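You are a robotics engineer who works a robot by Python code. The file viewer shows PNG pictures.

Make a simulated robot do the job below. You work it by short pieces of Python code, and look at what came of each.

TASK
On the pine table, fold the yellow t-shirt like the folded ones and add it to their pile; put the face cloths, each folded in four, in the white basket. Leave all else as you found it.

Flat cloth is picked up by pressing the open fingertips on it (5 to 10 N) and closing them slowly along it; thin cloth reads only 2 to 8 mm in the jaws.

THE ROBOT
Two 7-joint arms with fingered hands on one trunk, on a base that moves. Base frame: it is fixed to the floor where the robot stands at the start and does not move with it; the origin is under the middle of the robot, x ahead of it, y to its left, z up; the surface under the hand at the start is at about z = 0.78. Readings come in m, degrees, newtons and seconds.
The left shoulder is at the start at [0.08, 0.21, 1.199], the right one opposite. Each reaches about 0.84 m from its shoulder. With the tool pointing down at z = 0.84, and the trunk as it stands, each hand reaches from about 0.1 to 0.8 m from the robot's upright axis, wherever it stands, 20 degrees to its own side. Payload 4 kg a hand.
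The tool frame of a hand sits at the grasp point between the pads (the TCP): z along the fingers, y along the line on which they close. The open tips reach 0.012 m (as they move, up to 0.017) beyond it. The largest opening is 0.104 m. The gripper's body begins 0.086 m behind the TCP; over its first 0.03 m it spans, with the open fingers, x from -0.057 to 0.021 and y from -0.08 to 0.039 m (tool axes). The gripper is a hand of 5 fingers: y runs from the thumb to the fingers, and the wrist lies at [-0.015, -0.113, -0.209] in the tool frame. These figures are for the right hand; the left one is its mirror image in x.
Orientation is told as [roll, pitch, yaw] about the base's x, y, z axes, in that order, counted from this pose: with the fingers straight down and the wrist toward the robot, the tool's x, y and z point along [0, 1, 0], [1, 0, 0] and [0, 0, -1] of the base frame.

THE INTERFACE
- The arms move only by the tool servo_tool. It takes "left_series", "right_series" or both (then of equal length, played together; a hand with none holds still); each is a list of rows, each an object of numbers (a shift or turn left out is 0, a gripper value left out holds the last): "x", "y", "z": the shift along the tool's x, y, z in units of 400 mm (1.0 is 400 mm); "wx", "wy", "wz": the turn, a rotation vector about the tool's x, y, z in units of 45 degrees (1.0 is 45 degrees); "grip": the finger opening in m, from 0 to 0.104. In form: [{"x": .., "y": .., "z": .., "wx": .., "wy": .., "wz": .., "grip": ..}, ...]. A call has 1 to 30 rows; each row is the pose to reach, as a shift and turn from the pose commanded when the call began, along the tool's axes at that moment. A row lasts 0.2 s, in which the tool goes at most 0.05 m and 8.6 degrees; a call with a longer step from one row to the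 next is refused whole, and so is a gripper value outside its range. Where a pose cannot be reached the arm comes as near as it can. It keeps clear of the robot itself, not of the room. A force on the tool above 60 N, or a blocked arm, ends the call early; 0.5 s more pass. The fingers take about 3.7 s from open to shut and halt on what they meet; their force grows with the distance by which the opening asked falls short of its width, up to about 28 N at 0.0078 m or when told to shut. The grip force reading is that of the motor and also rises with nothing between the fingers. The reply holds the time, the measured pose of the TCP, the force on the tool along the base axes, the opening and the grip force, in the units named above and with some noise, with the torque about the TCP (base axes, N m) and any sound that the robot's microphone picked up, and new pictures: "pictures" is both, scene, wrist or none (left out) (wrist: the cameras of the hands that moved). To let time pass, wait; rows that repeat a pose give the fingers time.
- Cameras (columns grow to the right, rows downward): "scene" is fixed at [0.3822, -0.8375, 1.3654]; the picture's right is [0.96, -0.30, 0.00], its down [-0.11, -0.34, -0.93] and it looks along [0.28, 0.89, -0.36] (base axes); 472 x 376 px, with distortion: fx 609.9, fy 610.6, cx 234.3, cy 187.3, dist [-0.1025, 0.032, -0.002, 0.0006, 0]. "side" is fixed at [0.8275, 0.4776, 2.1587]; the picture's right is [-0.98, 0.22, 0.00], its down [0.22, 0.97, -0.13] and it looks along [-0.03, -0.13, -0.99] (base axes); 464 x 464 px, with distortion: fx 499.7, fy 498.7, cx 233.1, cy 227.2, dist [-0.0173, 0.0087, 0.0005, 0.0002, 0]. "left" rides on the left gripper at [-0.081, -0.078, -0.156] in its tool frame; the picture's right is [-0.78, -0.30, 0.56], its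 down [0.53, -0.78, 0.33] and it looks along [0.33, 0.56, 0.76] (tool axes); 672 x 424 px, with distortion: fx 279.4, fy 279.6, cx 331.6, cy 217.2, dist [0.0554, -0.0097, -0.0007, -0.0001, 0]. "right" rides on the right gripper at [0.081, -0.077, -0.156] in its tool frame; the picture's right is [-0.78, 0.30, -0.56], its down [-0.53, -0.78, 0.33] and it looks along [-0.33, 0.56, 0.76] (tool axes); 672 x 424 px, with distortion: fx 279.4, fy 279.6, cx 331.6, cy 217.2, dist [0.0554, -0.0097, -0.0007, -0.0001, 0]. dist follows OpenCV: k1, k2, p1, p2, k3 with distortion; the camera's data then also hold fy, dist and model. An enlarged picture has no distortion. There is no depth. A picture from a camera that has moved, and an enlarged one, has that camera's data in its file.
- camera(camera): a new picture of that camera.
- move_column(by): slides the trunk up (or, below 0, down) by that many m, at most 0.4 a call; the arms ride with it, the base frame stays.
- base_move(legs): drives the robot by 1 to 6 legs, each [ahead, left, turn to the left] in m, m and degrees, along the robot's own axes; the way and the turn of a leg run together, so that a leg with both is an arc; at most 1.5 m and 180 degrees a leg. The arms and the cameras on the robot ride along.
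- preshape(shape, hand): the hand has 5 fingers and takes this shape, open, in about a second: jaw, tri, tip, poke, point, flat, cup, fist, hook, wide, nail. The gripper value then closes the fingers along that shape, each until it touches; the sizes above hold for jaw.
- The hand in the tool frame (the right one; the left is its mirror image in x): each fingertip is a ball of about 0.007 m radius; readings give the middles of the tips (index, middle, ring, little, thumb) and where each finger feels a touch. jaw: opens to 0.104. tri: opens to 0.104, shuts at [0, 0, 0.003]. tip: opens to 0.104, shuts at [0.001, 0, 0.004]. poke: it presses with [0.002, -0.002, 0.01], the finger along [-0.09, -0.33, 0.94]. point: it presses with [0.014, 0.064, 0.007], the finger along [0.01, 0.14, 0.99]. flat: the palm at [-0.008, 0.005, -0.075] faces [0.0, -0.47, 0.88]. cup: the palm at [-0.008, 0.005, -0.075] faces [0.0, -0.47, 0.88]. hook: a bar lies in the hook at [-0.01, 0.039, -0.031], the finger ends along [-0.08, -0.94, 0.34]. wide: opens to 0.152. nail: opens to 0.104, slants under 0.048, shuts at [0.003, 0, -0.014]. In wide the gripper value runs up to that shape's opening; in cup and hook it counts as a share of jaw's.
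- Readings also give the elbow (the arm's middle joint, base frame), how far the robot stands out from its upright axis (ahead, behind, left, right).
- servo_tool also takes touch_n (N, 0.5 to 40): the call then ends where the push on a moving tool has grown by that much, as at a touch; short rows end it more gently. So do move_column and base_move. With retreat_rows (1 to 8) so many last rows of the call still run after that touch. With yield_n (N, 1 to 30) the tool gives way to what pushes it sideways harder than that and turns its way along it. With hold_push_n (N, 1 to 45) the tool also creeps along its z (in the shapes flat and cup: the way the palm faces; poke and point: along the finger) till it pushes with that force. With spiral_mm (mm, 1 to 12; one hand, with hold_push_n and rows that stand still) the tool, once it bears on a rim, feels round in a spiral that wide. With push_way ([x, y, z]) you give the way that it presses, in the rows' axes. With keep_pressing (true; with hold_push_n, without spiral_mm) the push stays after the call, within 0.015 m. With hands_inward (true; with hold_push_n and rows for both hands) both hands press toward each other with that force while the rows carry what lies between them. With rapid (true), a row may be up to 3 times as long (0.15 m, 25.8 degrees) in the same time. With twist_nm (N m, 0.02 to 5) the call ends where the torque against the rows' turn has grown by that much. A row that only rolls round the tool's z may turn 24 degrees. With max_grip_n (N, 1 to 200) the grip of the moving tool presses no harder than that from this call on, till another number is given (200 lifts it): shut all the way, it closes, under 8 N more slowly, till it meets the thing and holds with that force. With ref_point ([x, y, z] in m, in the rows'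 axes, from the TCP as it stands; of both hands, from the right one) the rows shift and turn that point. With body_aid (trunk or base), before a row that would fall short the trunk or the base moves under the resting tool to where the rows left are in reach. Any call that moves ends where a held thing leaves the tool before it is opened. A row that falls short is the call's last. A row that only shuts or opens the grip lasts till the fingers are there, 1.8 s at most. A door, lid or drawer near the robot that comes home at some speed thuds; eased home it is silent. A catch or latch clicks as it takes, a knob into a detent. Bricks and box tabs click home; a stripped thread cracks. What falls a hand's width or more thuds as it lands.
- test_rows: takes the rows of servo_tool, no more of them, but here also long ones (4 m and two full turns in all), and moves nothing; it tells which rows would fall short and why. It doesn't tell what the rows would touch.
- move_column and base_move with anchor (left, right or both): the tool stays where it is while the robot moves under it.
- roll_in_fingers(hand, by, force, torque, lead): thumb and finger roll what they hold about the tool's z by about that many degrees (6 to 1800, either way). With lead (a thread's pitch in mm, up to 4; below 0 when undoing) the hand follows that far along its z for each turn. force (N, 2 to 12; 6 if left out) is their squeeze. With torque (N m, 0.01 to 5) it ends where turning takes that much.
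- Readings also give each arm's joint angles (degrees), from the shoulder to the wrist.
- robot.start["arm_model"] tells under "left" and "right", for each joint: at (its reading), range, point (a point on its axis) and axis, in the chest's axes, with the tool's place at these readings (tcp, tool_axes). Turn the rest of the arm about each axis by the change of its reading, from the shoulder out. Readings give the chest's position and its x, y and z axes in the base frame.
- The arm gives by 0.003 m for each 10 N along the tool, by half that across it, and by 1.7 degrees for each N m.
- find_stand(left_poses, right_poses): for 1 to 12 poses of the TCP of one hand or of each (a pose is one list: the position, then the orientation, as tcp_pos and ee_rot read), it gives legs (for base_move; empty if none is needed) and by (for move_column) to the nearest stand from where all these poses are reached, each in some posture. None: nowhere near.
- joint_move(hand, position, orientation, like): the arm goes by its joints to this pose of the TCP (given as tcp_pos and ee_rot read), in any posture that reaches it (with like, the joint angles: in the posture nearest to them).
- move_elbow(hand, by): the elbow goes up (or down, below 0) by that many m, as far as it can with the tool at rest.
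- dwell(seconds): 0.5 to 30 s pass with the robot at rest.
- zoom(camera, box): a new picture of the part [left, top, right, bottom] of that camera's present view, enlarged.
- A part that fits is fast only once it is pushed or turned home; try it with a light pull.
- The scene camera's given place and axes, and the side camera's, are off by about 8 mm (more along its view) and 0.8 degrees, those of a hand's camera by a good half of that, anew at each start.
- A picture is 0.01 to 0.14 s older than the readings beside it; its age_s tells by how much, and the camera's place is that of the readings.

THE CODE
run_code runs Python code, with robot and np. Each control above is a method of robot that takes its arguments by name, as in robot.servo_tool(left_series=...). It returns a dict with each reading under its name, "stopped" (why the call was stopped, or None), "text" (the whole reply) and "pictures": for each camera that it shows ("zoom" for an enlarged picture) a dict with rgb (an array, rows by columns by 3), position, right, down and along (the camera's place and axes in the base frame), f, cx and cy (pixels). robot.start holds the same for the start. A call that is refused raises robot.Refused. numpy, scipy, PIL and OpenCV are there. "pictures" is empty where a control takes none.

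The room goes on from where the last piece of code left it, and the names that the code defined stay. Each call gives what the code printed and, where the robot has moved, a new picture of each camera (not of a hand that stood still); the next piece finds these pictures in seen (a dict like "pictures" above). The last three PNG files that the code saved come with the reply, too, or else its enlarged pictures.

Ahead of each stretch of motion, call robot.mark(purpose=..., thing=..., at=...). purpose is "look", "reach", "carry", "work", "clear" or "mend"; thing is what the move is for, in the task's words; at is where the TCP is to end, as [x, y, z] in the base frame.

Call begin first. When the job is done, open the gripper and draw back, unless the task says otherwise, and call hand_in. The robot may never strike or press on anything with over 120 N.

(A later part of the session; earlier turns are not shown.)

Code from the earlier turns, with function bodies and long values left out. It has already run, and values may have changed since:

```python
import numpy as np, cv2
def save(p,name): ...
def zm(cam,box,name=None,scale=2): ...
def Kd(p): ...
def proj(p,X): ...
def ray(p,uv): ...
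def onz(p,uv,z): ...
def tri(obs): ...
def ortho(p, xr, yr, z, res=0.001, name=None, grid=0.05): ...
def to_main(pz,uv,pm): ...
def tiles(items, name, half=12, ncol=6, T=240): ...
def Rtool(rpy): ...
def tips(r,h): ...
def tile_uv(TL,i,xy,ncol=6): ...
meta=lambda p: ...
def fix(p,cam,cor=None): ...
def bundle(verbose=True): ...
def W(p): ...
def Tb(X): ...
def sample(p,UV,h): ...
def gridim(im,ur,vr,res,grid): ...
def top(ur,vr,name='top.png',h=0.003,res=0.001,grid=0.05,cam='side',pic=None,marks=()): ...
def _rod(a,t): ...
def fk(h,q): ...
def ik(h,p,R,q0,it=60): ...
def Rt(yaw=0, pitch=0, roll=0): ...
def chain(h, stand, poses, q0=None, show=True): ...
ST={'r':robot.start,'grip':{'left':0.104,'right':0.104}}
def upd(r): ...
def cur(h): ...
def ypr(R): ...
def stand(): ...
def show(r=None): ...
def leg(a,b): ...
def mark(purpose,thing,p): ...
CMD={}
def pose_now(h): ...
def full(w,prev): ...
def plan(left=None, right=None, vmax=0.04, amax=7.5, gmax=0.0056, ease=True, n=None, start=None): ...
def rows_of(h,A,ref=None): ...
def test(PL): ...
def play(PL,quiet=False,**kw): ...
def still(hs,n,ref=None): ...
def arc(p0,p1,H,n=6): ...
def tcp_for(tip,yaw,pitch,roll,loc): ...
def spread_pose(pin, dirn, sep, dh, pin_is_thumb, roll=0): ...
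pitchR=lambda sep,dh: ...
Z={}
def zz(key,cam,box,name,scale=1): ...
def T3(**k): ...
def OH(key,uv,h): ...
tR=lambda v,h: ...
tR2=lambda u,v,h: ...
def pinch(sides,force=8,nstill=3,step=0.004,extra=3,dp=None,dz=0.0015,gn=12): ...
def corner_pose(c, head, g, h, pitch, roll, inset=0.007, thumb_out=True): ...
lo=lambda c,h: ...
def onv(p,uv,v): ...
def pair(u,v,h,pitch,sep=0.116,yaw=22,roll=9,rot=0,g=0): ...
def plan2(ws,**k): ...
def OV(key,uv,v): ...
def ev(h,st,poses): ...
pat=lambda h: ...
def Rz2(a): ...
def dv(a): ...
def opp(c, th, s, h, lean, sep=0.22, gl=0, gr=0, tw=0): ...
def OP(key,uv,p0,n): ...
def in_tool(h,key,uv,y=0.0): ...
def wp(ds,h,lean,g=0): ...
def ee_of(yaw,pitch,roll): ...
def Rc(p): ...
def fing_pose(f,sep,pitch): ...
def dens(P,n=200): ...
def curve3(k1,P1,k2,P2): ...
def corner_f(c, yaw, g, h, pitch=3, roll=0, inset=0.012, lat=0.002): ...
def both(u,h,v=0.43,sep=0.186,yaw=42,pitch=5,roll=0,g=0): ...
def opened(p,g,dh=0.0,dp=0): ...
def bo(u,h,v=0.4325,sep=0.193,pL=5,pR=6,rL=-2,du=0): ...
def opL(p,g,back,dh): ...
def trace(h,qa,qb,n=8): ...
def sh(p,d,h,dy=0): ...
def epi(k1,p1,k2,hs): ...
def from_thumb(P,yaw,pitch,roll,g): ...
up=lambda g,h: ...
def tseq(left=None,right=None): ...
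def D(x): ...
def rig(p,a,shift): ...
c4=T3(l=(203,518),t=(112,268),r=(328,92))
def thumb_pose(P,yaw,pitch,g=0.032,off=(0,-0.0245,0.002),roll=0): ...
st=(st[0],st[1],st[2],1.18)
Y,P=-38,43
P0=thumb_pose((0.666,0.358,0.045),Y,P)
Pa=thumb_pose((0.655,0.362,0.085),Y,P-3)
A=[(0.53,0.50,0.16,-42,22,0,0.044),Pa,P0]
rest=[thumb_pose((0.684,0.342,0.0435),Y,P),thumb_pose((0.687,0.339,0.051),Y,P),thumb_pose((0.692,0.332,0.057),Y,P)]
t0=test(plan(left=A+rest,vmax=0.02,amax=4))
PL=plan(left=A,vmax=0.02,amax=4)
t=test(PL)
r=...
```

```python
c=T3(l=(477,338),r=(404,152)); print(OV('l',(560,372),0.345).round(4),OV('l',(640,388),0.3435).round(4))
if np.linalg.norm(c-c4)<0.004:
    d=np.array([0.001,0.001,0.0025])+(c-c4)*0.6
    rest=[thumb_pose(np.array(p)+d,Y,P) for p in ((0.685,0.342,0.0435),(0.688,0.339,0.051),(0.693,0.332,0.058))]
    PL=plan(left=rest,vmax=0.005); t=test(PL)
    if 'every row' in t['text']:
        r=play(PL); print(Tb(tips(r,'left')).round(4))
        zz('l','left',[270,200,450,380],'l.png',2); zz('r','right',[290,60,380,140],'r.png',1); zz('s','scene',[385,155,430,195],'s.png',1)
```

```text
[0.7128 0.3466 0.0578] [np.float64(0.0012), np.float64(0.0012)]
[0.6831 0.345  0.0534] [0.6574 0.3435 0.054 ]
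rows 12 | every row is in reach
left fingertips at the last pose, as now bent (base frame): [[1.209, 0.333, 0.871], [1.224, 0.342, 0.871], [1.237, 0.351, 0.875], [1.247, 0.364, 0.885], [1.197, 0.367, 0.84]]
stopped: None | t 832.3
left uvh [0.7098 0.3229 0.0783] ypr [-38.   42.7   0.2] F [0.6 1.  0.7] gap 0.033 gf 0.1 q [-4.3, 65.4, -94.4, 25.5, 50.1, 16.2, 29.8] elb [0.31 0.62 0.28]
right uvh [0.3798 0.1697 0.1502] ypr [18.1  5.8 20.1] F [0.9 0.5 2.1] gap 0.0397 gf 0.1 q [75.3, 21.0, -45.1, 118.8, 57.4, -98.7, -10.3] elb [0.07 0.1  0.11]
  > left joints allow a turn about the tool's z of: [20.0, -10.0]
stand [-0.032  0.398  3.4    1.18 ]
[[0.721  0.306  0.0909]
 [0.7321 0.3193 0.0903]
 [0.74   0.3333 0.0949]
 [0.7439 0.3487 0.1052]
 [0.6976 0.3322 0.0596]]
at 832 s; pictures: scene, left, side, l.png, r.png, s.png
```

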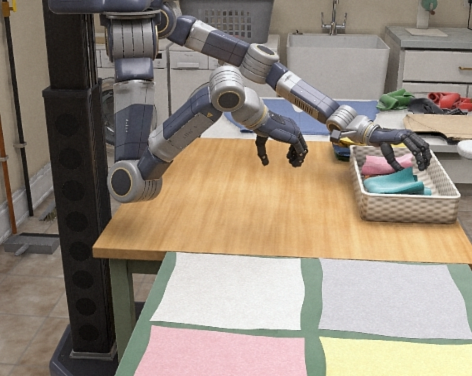

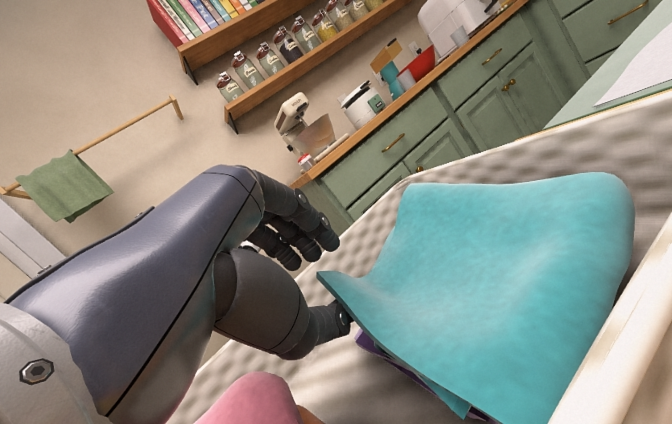

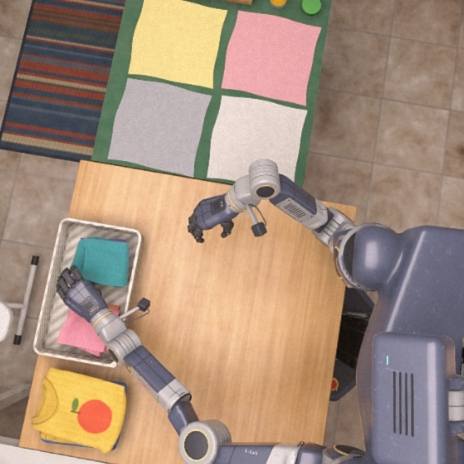

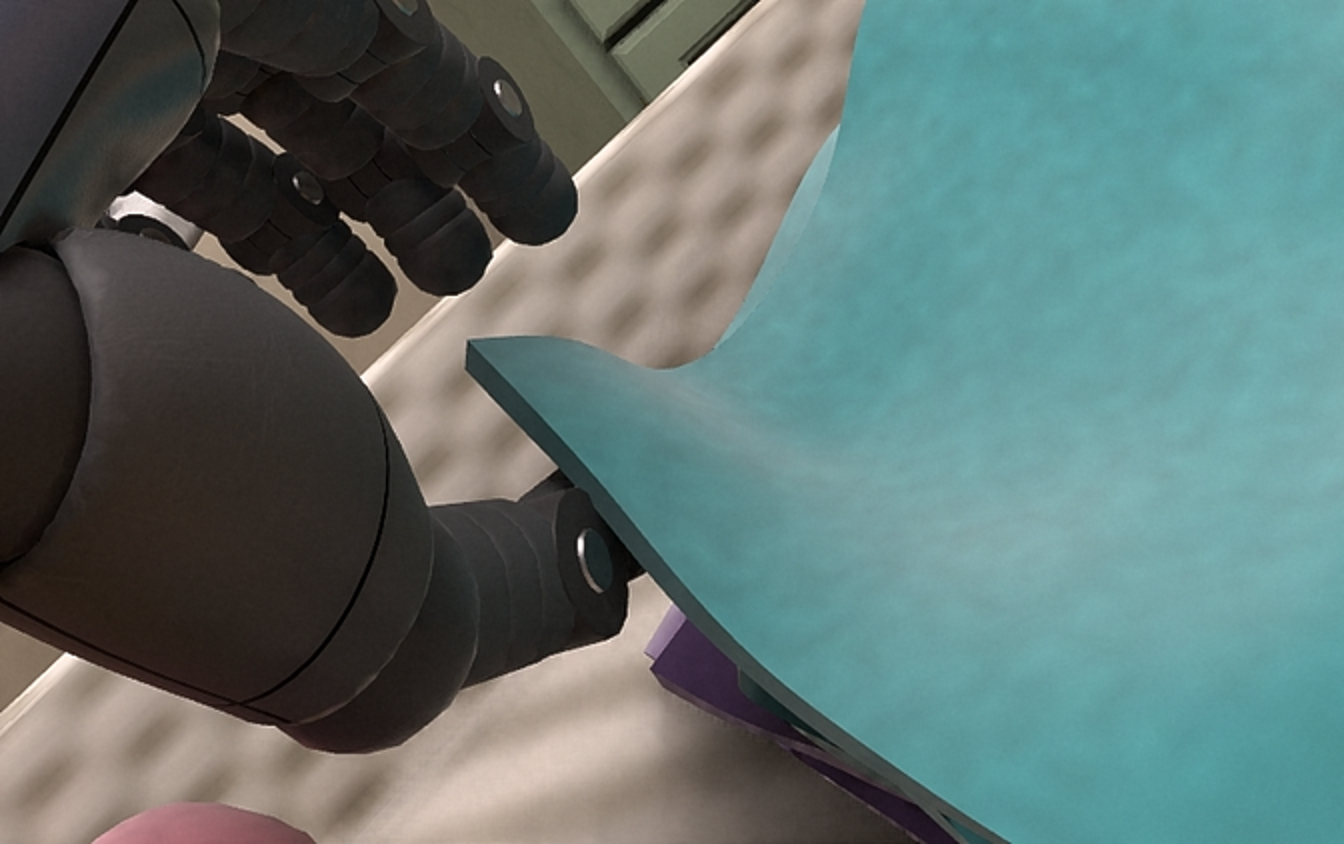

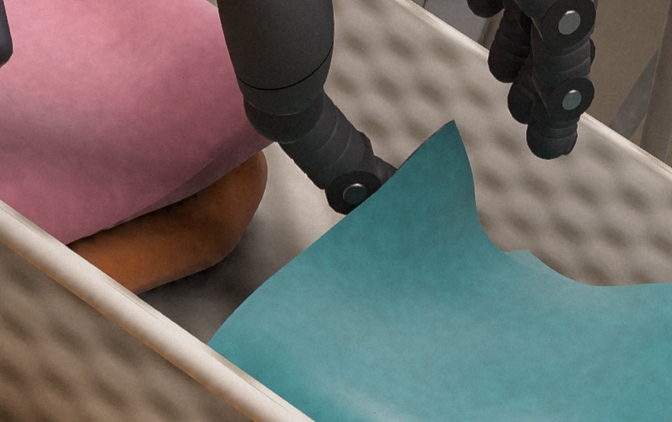

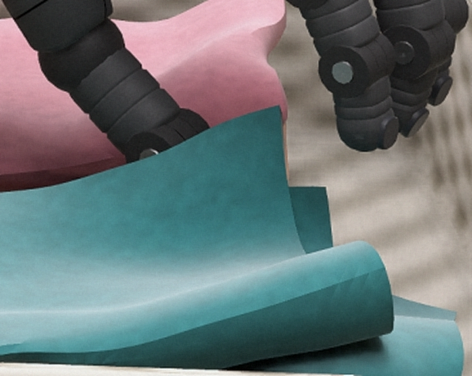

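```python
p=pose_now('left'); y=Rt(*p[3:6])[:,1]; A=p.copy(); A[:3]+=-0.009*y+np.array([0,-0.002,0]); A[6]=0.0
PL=plan(left=[tuple(A)],ease=False); PL['left']=np.vstack([PL['left'],PL['left'][-1:],PL['left'][-1:]])
t=test(PL)
if 'every row' in t['text']:
    r=play(PL,max_grip_n=12); print(Tb(tips(r,'left')).round(4))
    zz('l','left',[270,200,450,380],'l.png',2); zz('r','right',[290,60,380,140],'r.png',1); zz('s','scene',[385,155,430,195],'s.png',1)
```

```text
rows 8 | every row is in reach
left fingertips at the last pose, as now bent (base frame): [[1.205, 0.337, 0.865], [1.22, 0.345, 0.865], [1.233, 0.355, 0.869], [1.243, 0.368, 0.879], [1.193, 0.371, 0.834]]
stopped: None | t 834.4
left uvh [0.7044 0.3247 0.0718] ypr [-38.   42.7   0.2] F [ 1.5 -0.6 -0.4] gap 0.0 gf 12.7 q [-3.3, 64.1, -92.8, 27.0, 50.2, 16.0, 27.2] elb [0.3  0.63 0.27]
right uvh [0.3798 0.1697 0.1502] ypr [18.1  5.8 20.1] F [0.9 0.5 2.1] gap 0.0397 gf 0.0 q [75.3, 21.0, -45.1, 118.8, 57.4, -98.7, -10.3] elb [0.07 0.1  0.11]
  > left_mean force: [1.38, -1.11, -0.36]
  > right_mean force: [0.99, 0.07, 2.09]
  > left joints allow a turn about the tool's z of: [20.0, -10.0]
stand [-0.032  0.398  3.4    1.18 ]
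[[0.7063 0.3147 0.0715]
 [0.7131 0.3315 0.0697]
 [0.7219 0.3458 0.0716]
 [0.7253 0.3634 0.0827]
 [0.7017 0.3282 0.0624]]
at 835 s; pictures: scene, left, side, l.png, r.png, s.png
```

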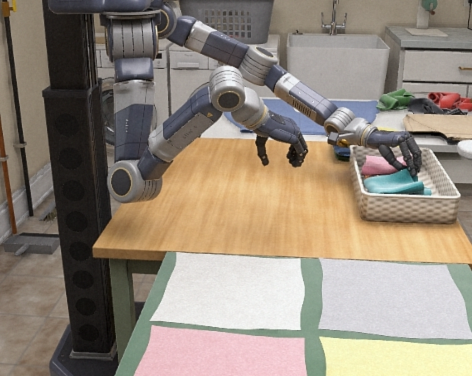

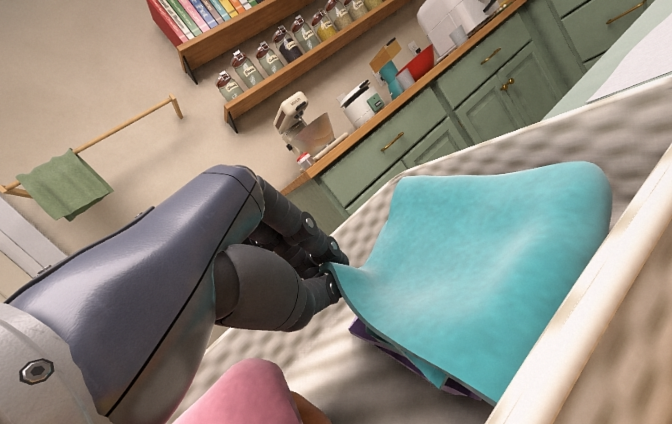

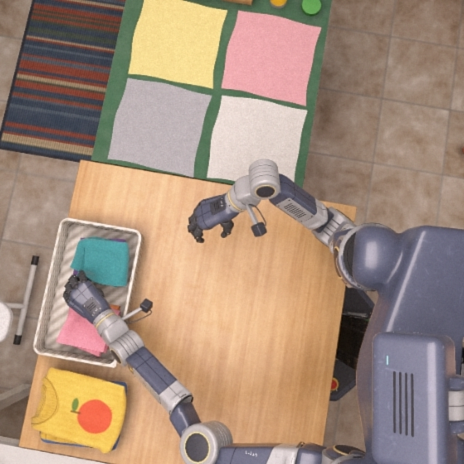

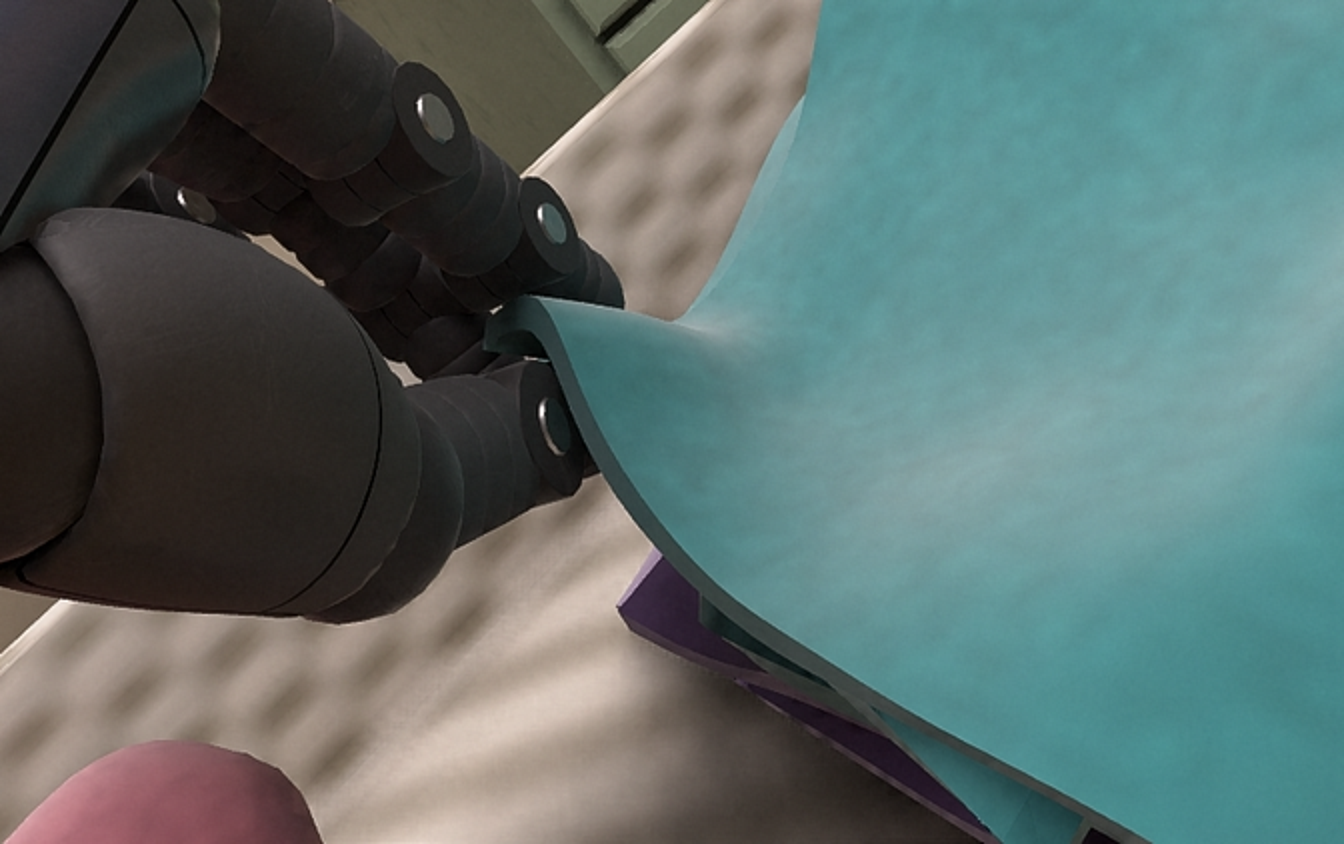

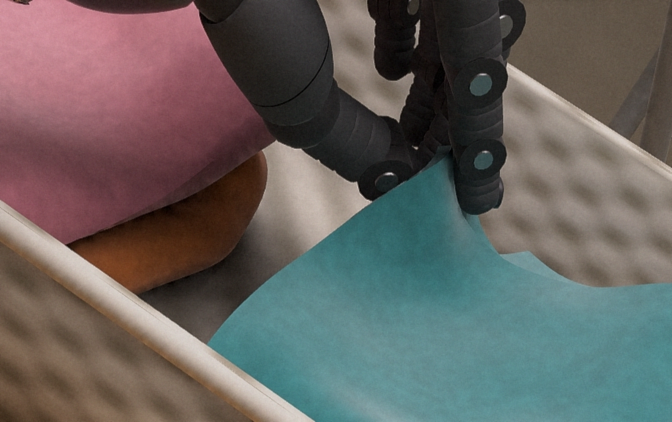

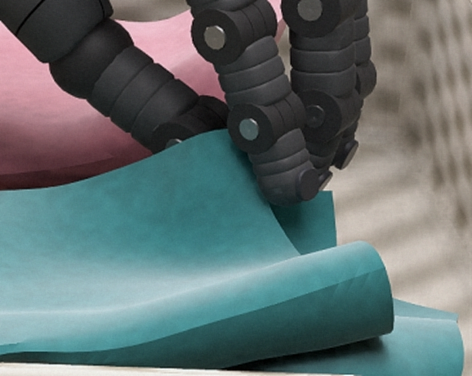

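```python
PL=plan(left=[(0.70,0.322,0.09,-38,41,0,0),(0.685,0.312,0.125,-37,37,0,0)],vmax=0.01,amax=3); t=test(PL)
if 'every row' in t['text']:
    r=play(PL); print(r['left_fingertips'],r.get('left_touch'))
    zz('l','left',[270,200,450,380],'l.png',1); zz('s','scene',[365,125,450,205],'s.png',1)
```

```text
rows 8 | every row is in reach
left fingertips at the last pose, as now bent (base frame): [[1.177, 0.344, 0.905], [1.189, 0.358, 0.903], [1.202, 0.366, 0.905], [1.212, 0.38, 0.917], [1.178, 0.357, 0.899]]
stopped: None | t 836.8
left uvh [0.6848 0.3125 0.126 ] ypr [-37.   37.1  -0.3] F [ 0.8 -0.9  0.9] gap 0.0 gf 12.2 q [3.0, 64.9, -79.0, 45.7, 45.3, -6.2, 19.8] elb [0.3  0.66 0.27]
right uvh [0.3799 0.1698 0.1502] ypr [18.1  5.8 20.1] F [0.8 0.4 2.1] gap 0.0397 gf 0.0 q [75.3, 21.0, -45.1, 118.8, 57.4, -98.7, -10.3] elb [0.07 0.1  0.11]
  > left joints allow a turn about the tool's z of: [0.0, 0.0]
stand [-0.032  0.398  3.4    1.18 ]
[[-0.0053, 0.005, 0.0045], [0.0117, -0.0006, 0.0031], [0.0274, 0.0004, 0.0008], [0.0434, 0.002, -0.0128], [0.002, -0.0071, 0.0036]] None
at 837 s; pictures: scene, left, side, l.png, s.png
```

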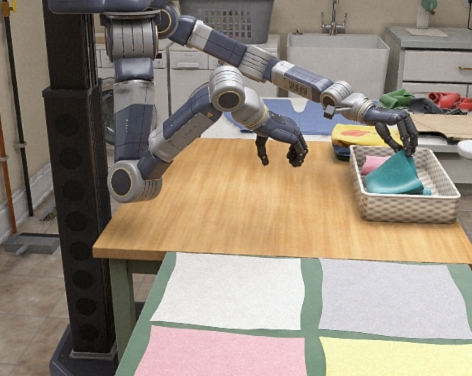

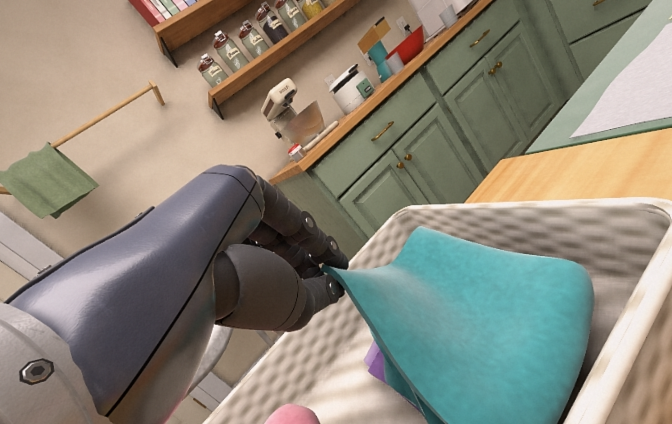

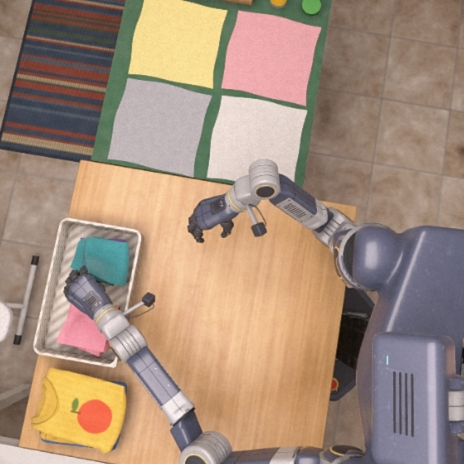

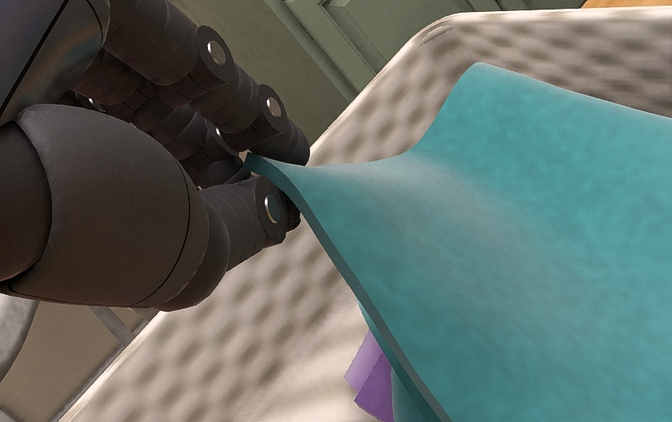

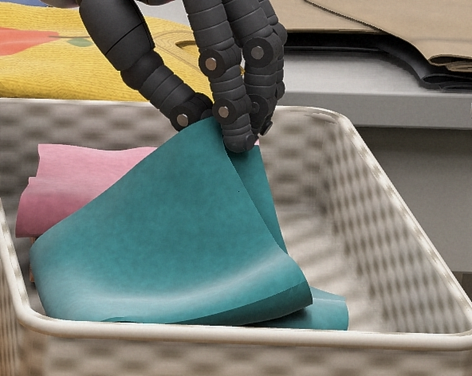

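```python
PL=plan(left=[(0.665,0.30,0.18,-35,30,0,0),(0.645,0.295,0.25,-30,20,0,0)],vmax=0.014,amax=3); t=test(PL)
if 'every row' in t['text']:
    mark('mend','teal face cloth',(0.47,0.475,0.385)); r=play(PL); print(r['left_fingertips'])
    zz('l','left',[270,200,450,380],'l.png',1); zz('s','scene',[355,80,455,205],'s.png',1)
```

```text
rows 12 | every row is in reach
left fingertips at the last pose, as now bent (base frame): [[1.134, 0.343, 1.027], [1.144, 0.359, 1.026], [1.156, 0.368, 1.029], [1.167, 0.38, 1.043], [1.133, 0.358, 1.024]]
stopped: None | t 839.6
left uvh [0.6439 0.2942 0.2499] ypr [-30.1  20.2   0.1] F [ 0.3 -0.8  0. ] gap 0.0 gf 11.9 q [-1.5, 79.3, -67.8, 57.7, 44.8, -49.5, 27.9] elb [0.33 0.64 0.34]
right uvh [0.3798 0.1696 0.1501] ypr [18.1  5.8 20.1] F [0.8 0.3 2.1] gap 0.0397 gf 0.1 q [75.3, 21.0, -45.1, 118.8, 57.4, -98.7, -10.3] elb [0.07 0.1  0.11]
  > left joints allow a turn about the tool's z of: [60.0, -80.0]
stand [-0.032  0.398  3.4    1.18 ]
[[-0.0053, 0.005, 0.0045], [0.0117, -0.0006, 0.0031], [0.0274, 0.0004, 0.0008], [0.0434, 0.002, -0.0128], [0.0024, -0.0074, 0.0023]]
at 840 s; pictures: scene, left, side, l.png, s.png
```

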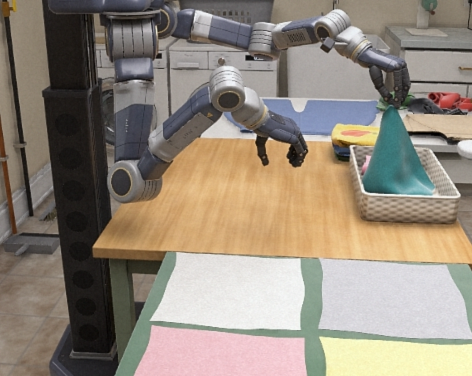

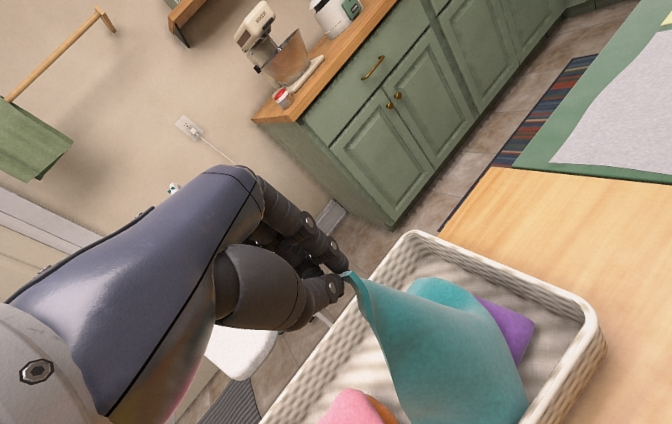

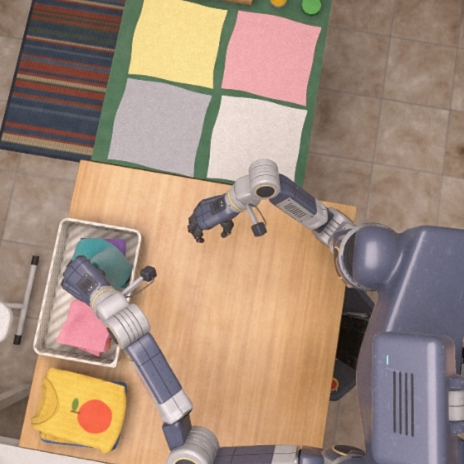

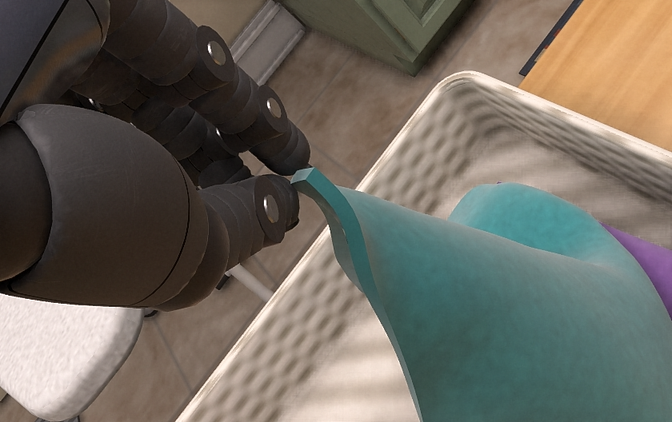

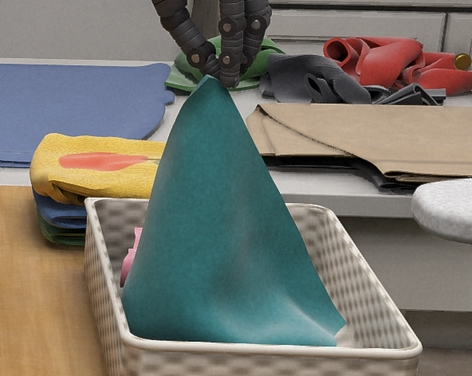

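```python
r=upd(robot.move_column(by=0.12)); CMD.pop('left',None); CMD.pop('right',None); show(r)
st=(st[0],st[1],st[2],1.30)
if not r['stopped']:
    PL=plan(left=[(0.635,0.30,0.42,-25,14,0,0),(0.55,0.36,0.42,-12,6,0,0),(0.47,0.44,0.385,5,0,0,0)],
            right=[(0.375,0.17,0.26,16,5,26,0.04),(0.375,0.19,0.22,8,3,50,0.036),(0.38,0.23,0.18,0,0,76,0.034)],vmax=0.018,amax=5); t=test(PL)
    if 'every row' in t['text']:
        r=play(PL); upd(robot.dwell(seconds=0.8))
        zz('l','left',[270,200,550,424],'l.png',2); zz('r','right',[0,100,400,424],'r.png',2)
        top((0.56,0.82),(0.17,0.56),'t.png',res=0.0004,grid=0.02,h=0.025)
```

```text
stopped: None | t 843.5
left uvh [0.6448 0.295  0.3689] ypr [-30.1  20.2   0.1] F [-0.3  1.   0.2] gap 0.0 gf 11.7 q [-1.2, 79.7, -68.8, 57.7, 45.4, -49.1, 28.3] elb [0.33 0.64 0.46]
right uvh [0.3809 0.1696 0.2694] ypr [18.   5.8 20.1] F [ 0.7 -1.   1.5] gap 0.0397 gf 0.0 q [75.4, 21.1, -45.3, 118.6, 57.3, -98.5, -10.2] elb [0.07 0.1  0.23]
stand [-0.032  0.398  3.4    1.3  ]
rows 18 | every row is in reach
left fingertips at the last pose, as now bent (base frame): [[1.03, 0.545, 1.161], [1.03, 0.564, 1.163], [1.035, 0.578, 1.165], [1.042, 0.593, 1.179], [1.022, 0.557, 1.163]]
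right fingertips at the last pose, as now bent (base frame): [[0.893, 0.388, 0.966], [0.891, 0.384, 0.949], [0.889, 0.376, 0.934], [0.885, 0.362, 0.923], [0.839, 0.407, 0.96]]
stopped: None | t 847.7
left uvh [0.4689 0.4403 0.386 ] ypr [ 5.2 -0.2 -0.1] F [ 1.1  1.3 -0.5] gap 0.0 gf 3.3 q [14.7, 82.7, -67.6, 97.6, 47.4, -103.8, 70.1] elb [0.31 0.72 0.48]
right uvh [0.3795 0.2305 0.1807] ypr [ 0.1 -0.  76.1] F [2.4 0.5 1.5] gap 0.0339 gf 0.1 q [81.4, -3.7, -36.7, 87.7, 76.5, -92.5, -14.4] elb [0.04 0.22 0.22]
  > left joints allow a turn about the tool's z of: [160.0, -90.0]
  > right joints allow a turn about the tool's z of: [190.0, -90.0]
stand [-0.032  0.398  3.4    1.303]
at 848 s; pictures: scene, right, left, side, l.png, r.png, t.png
```

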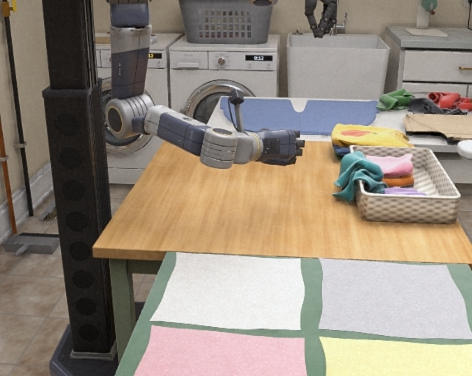

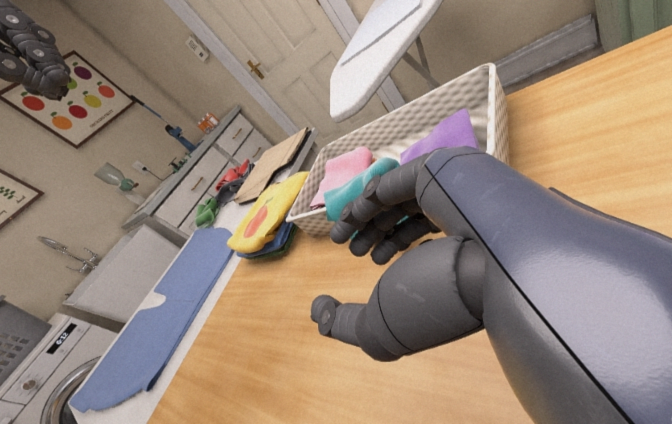

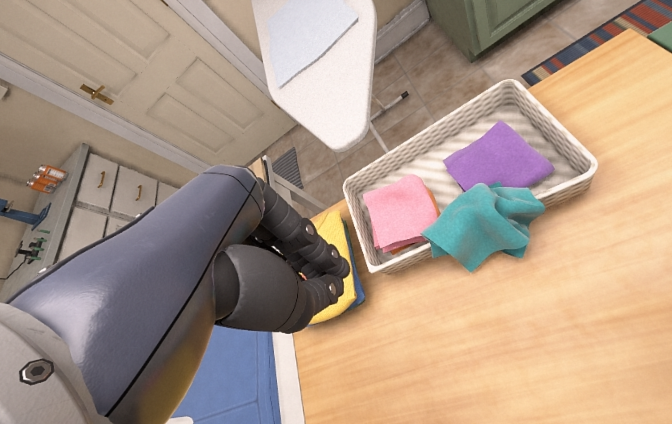

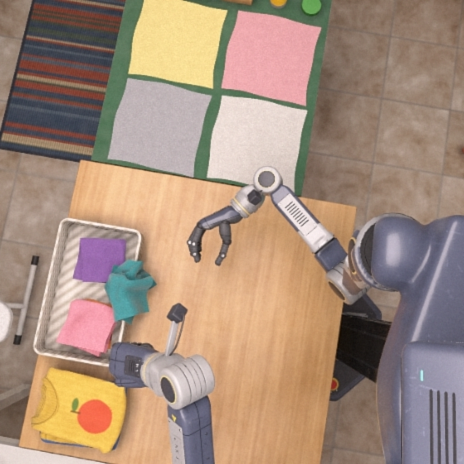

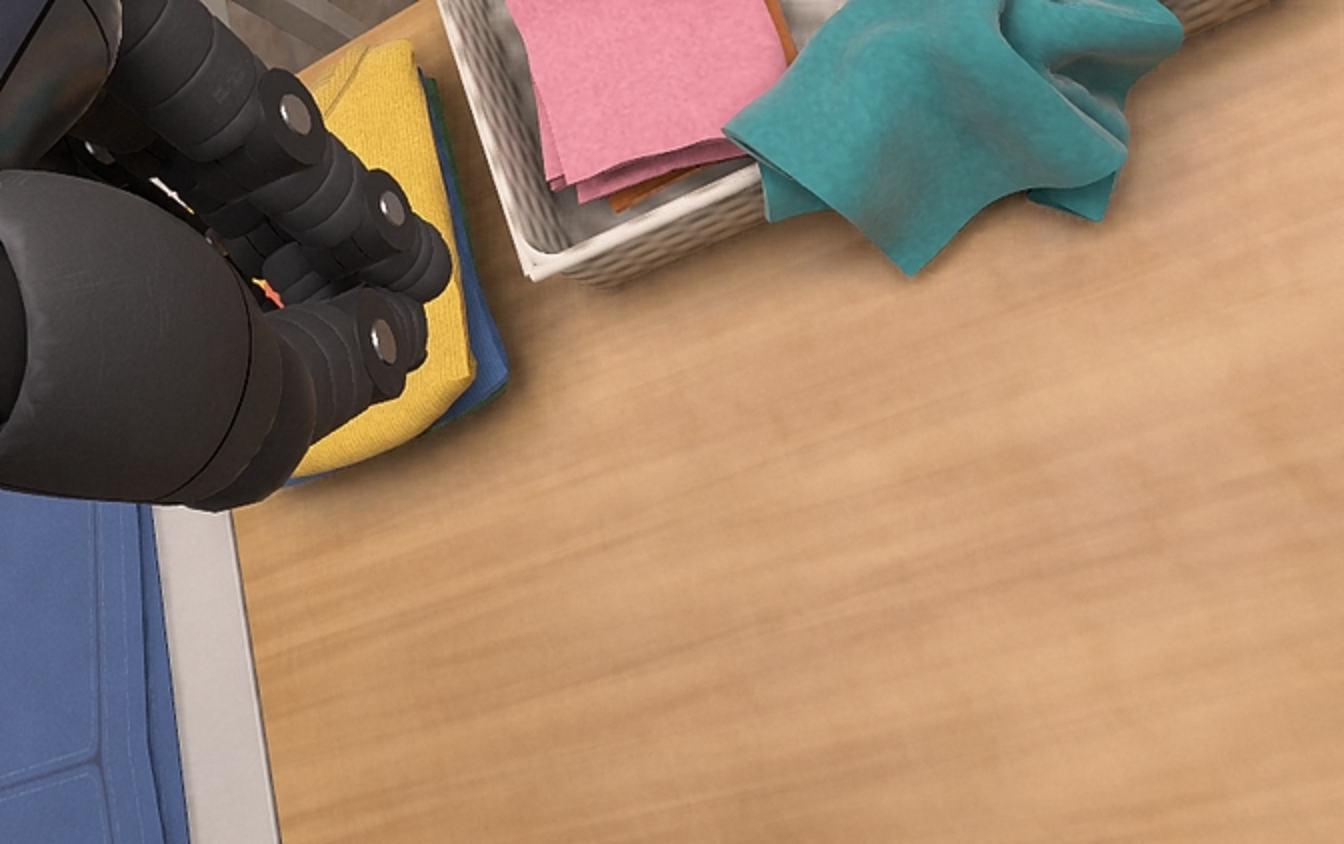

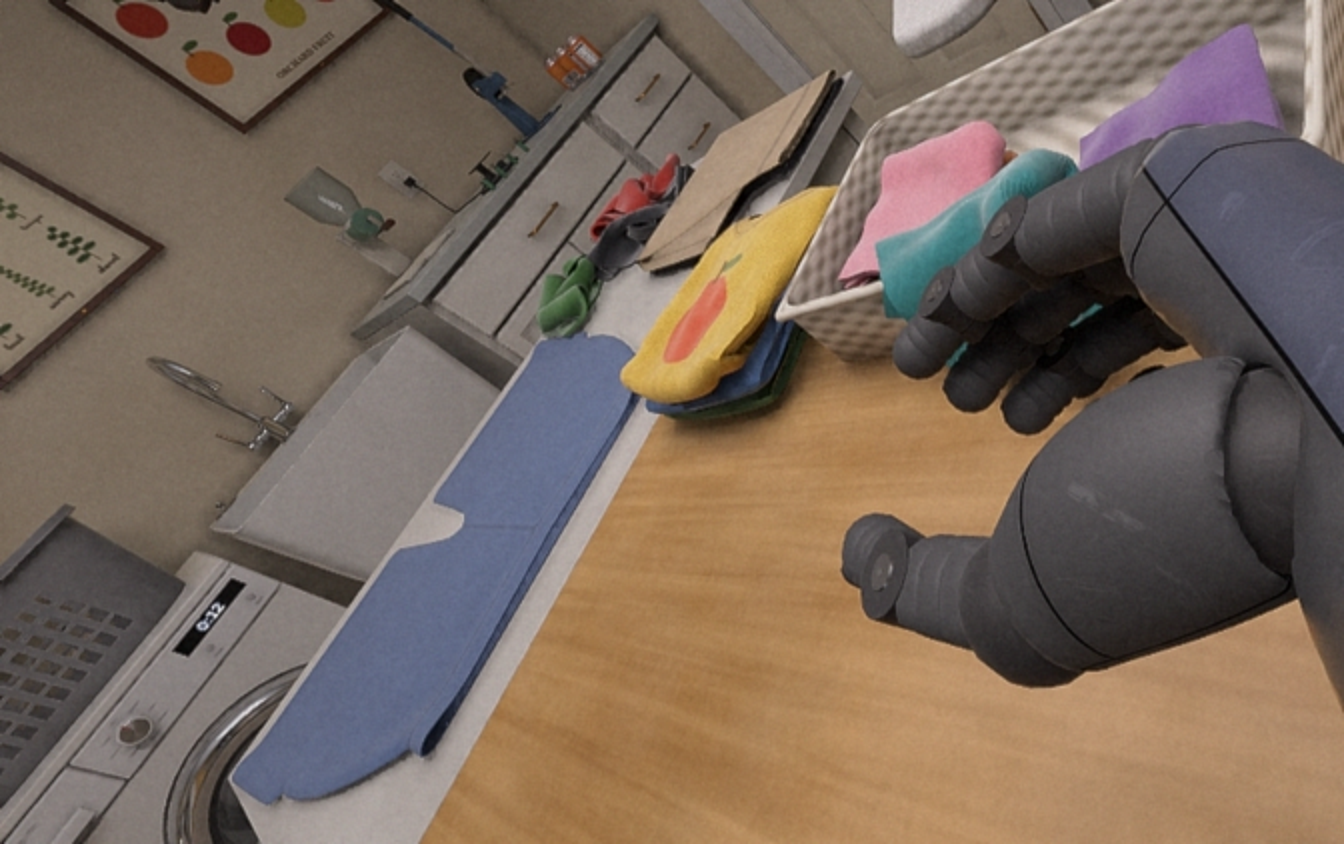

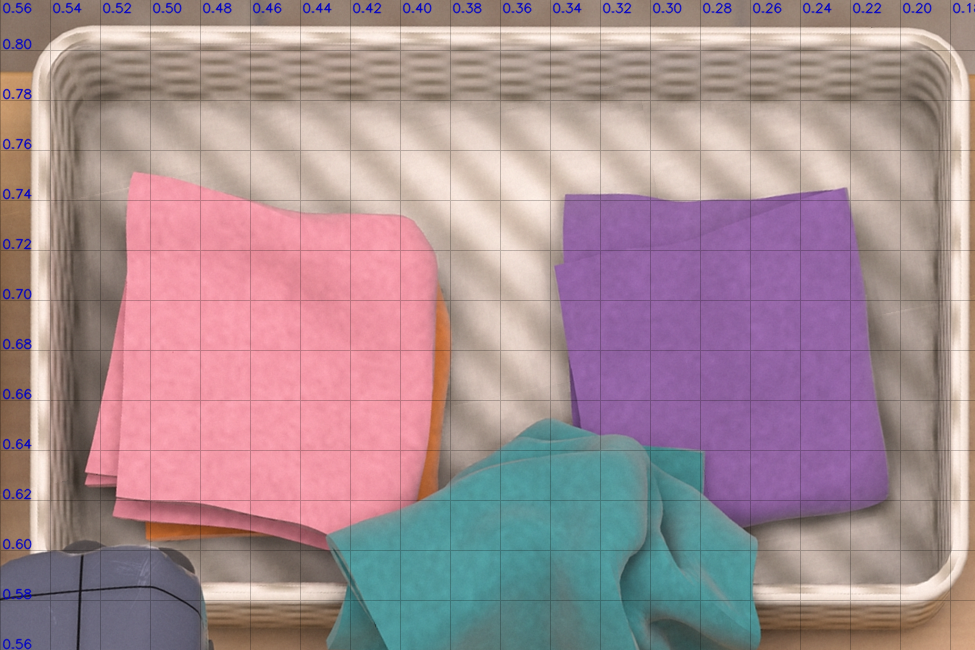

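```python
zz('l','left',[410,170,560,285],'l.png',2); zz('s','scene',[325,143,405,210],'s.png',2); zz('t','side',[95,250,170,330],'t.png',2)
```

```text
at 848 s; pictures: l.png, s.png, t.png
```

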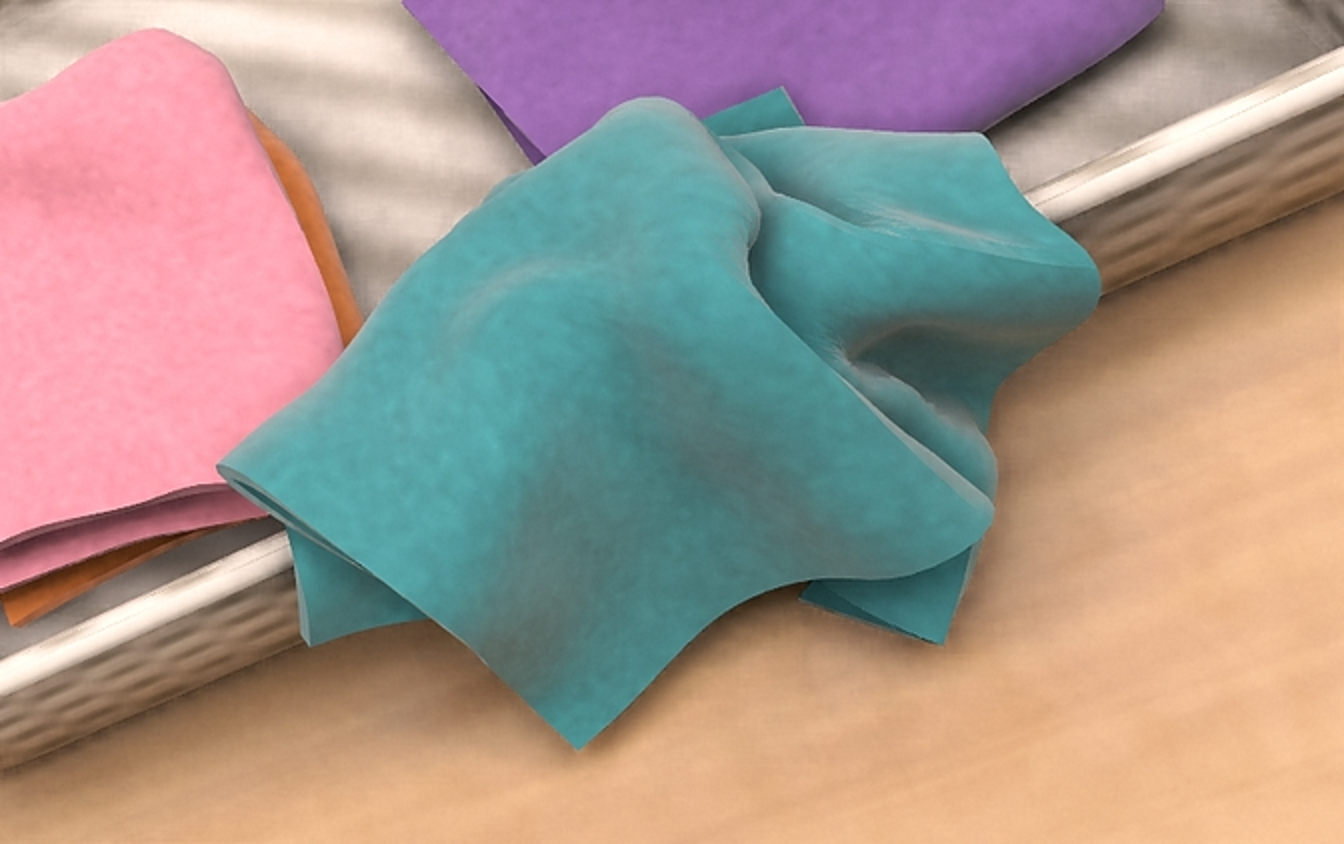

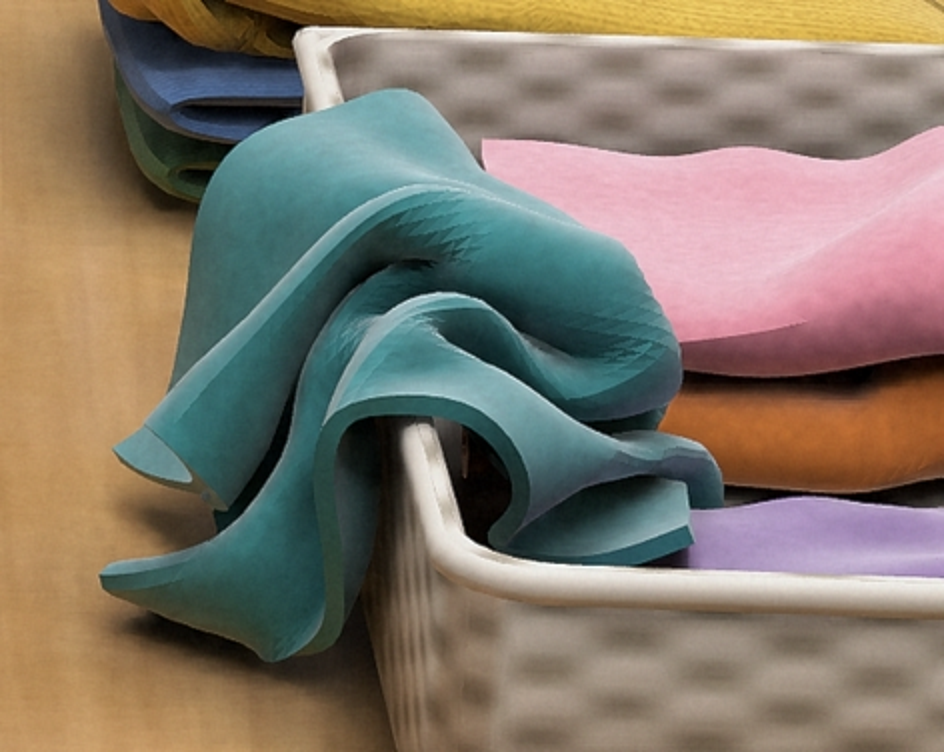

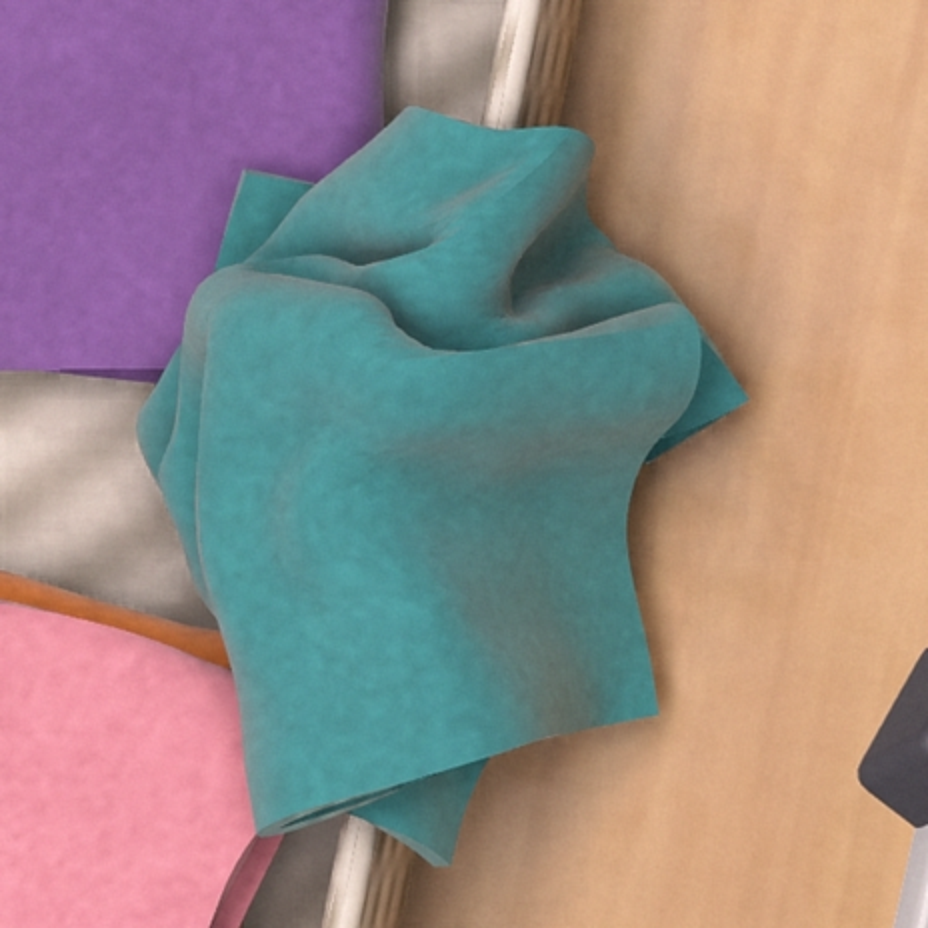

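```python
print('A'); cA=T3(l=(580,750),t=(657,714)); 
print('B'); T3(l=(307,643),t=(447,865))
print('C'); cC=T3(l=(945,643),t=(747,400),s=(100,580))
print('D'); T3(l=(783,88),t=(245,172),s=(690,535))
print('fold left'); T3(l=(218,465),t=(260,835))
print('lobe'); T3(l=(990,515),t=(685,312),s=(147,428))
def onedge(k1,p1,k2,poly):
    best=None
    for h in np.arange(0,0.13,0.001):
        X=OH(k1,p1,h); uv=(proj(Z[k2][0],W(X[None]))[0]+0.5)*Z[k2][1]-0.5
        P=np.array(poly,float); d=min(np.linalg.norm(uv-(a+np.clip((uv-a)@(b-a)/((b-a)@(b-a)),0,1)*(b-a))) for a,b in zip(P[:-1],P[1:]))
        if best is None or d<best[0]: best=(d,X)
    print(best[1].round(4),round(best[0],1)); return best[1]
print('A left edge')
for p in ((600,724),(530,742),(440,770),(350,800)): onedge('t',p,'l',[(580,750),(480,660),(420,610),(350,555),(218,465)])
print('A right edge')
for p in ((648,650),(632,570),(628,510),(650,450)): onedge('t',p,'l',[(580,750),(680,655),(730,610),(800,582),(890,578),(990,520)])
print('C edges'); T3(l=(803,600),t=(648,462),s=(217,515))
```

```text
A
[0.5217 0.3874 0.0115] [np.float64(0.0002), np.float64(0.0002)]
B
[0.5545 0.4254 0.0616] [np.float64(0.0), np.float64(0.0)]
C
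[0.5143 0.3113 0.0128] [np.float64(0.0005), np.float64(0.0005), np.float64(0.0001)]
D
[0.6355 0.279  0.0411] [np.float64(0.0004), np.float64(0.0002), np.float64(0.0004)]
fold left
[0.592  0.423  0.0876] [np.float64(0.0004), np.float64(0.0004)]
lobe
[0.5238 0.2944 0.056 ] [np.float64(0.001), np.float64(0.0021), np.float64(0.0029)]
A left edge
[0.5335 0.3917 0.018 ] 0.0
[0.5436 0.3963 0.048 ] 0.0
[0.5564 0.4032 0.082 ] 0.0
[0.5739 0.4126 0.087 ] 0.0
A right edge
[0.5255 0.3729 0.019 ] 0.2
[0.5333 0.3555 0.015 ] 0.0
[0.5361 0.3417 0.02  ] 0.0
[0.5317 0.3268 0.032 ] 0.1
C edges
[0.5355 0.3302 0.0206] [np.float64(0.0035), np.float64(0.002), np.float64(0.0054)]
at 848 s; pictures: none, as the robot has not moved
```

```python
A=[(0.485,0.42,0.20,-10,8,0,0),(0.518,0.386,0.06,-20,14,0,0),(0.535,0.380,0.0175,-20,14,0,0)]
B=[(0.38,0.21,0.185,8,1,55,0.034),(0.39,0.19,0.16,22,3,20,0.034),(0.40,0.19,0.14,28,3,4,0.034)]
PL=plan(left=A,right=B,vmax=0.028,amax=6); t=test(PL)
t0=test(plan(left=A+[(0.44,0.44,0.016,-32,8,0,0)],vmax=0.028))
if 'every row' in t['text'] and 'every row' in t0['text']:
    mark('mend','teal face cloth',(0.535,0.38,0.016)); r=play(PL); print(Tb(tips(r,'left')).round(4))
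    zz('l','left',[240,160,480,380],'l.png',1); zz('s','scene',[315,143,395,210],'s.png',1)
```

```text
rows 18 | every row is in reach
left fingertips at the last pose, as now bent (base frame): [[1.064, 0.466, 0.795], [1.077, 0.477, 0.794], [1.088, 0.489, 0.797], [1.097, 0.502, 0.811], [1.063, 0.477, 0.794]]
right fingertips at the last pose, as now bent (base frame): [[0.892, 0.357, 0.918], [0.894, 0.34, 0.917], [0.896, 0.324, 0.92], [0.899, 0.308, 0.931], [0.844, 0.346, 0.916]]
rows 20 | every row is in reach
left fingertips at the last pose, as now bent (base frame): [[0.997, 0.559, 0.793], [1.013, 0.567, 0.792], [1.026, 0.576, 0.795], [1.039, 0.585, 0.809], [0.999, 0.57, 0.793]]
stopped: None | t 852.6
left uvh [0.5354 0.38   0.0181] ypr [-19.8  14.2   0.1] F [0.3 0.7 0.8] gap 0.0 gf 11.8 q [10.9, 46.8, -97.3, 57.7, -4.7, -32.2, 78.0] elb [0.24 0.68 0.32]
right uvh [0.4003 0.1903 0.1404] ypr [28.1  3.3  3.9] F [0.7 1.2 2.9] gap 0.0339 gf 0.1 q [71.0, 1.0, -49.2, 109.6, 31.4, -83.2, -41.5] elb [0.04 0.19 0.22]
  > left joints allow a turn about the tool's z of: [90.0, -90.0]
  > right joints allow a turn about the tool's z of: [100.0, -190.0]
stand [-0.032  0.398  3.4    1.3  ]
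[[0.5349 0.3734 0.0151]
 [0.541  0.3886 0.0139]
 [0.5439 0.4064 0.0181]
 [0.5484 0.4197 0.0301]
 [0.5335 0.3827 0.0158]]
at 853 s; pictures: scene, right, left, side, l.png, s.png
```

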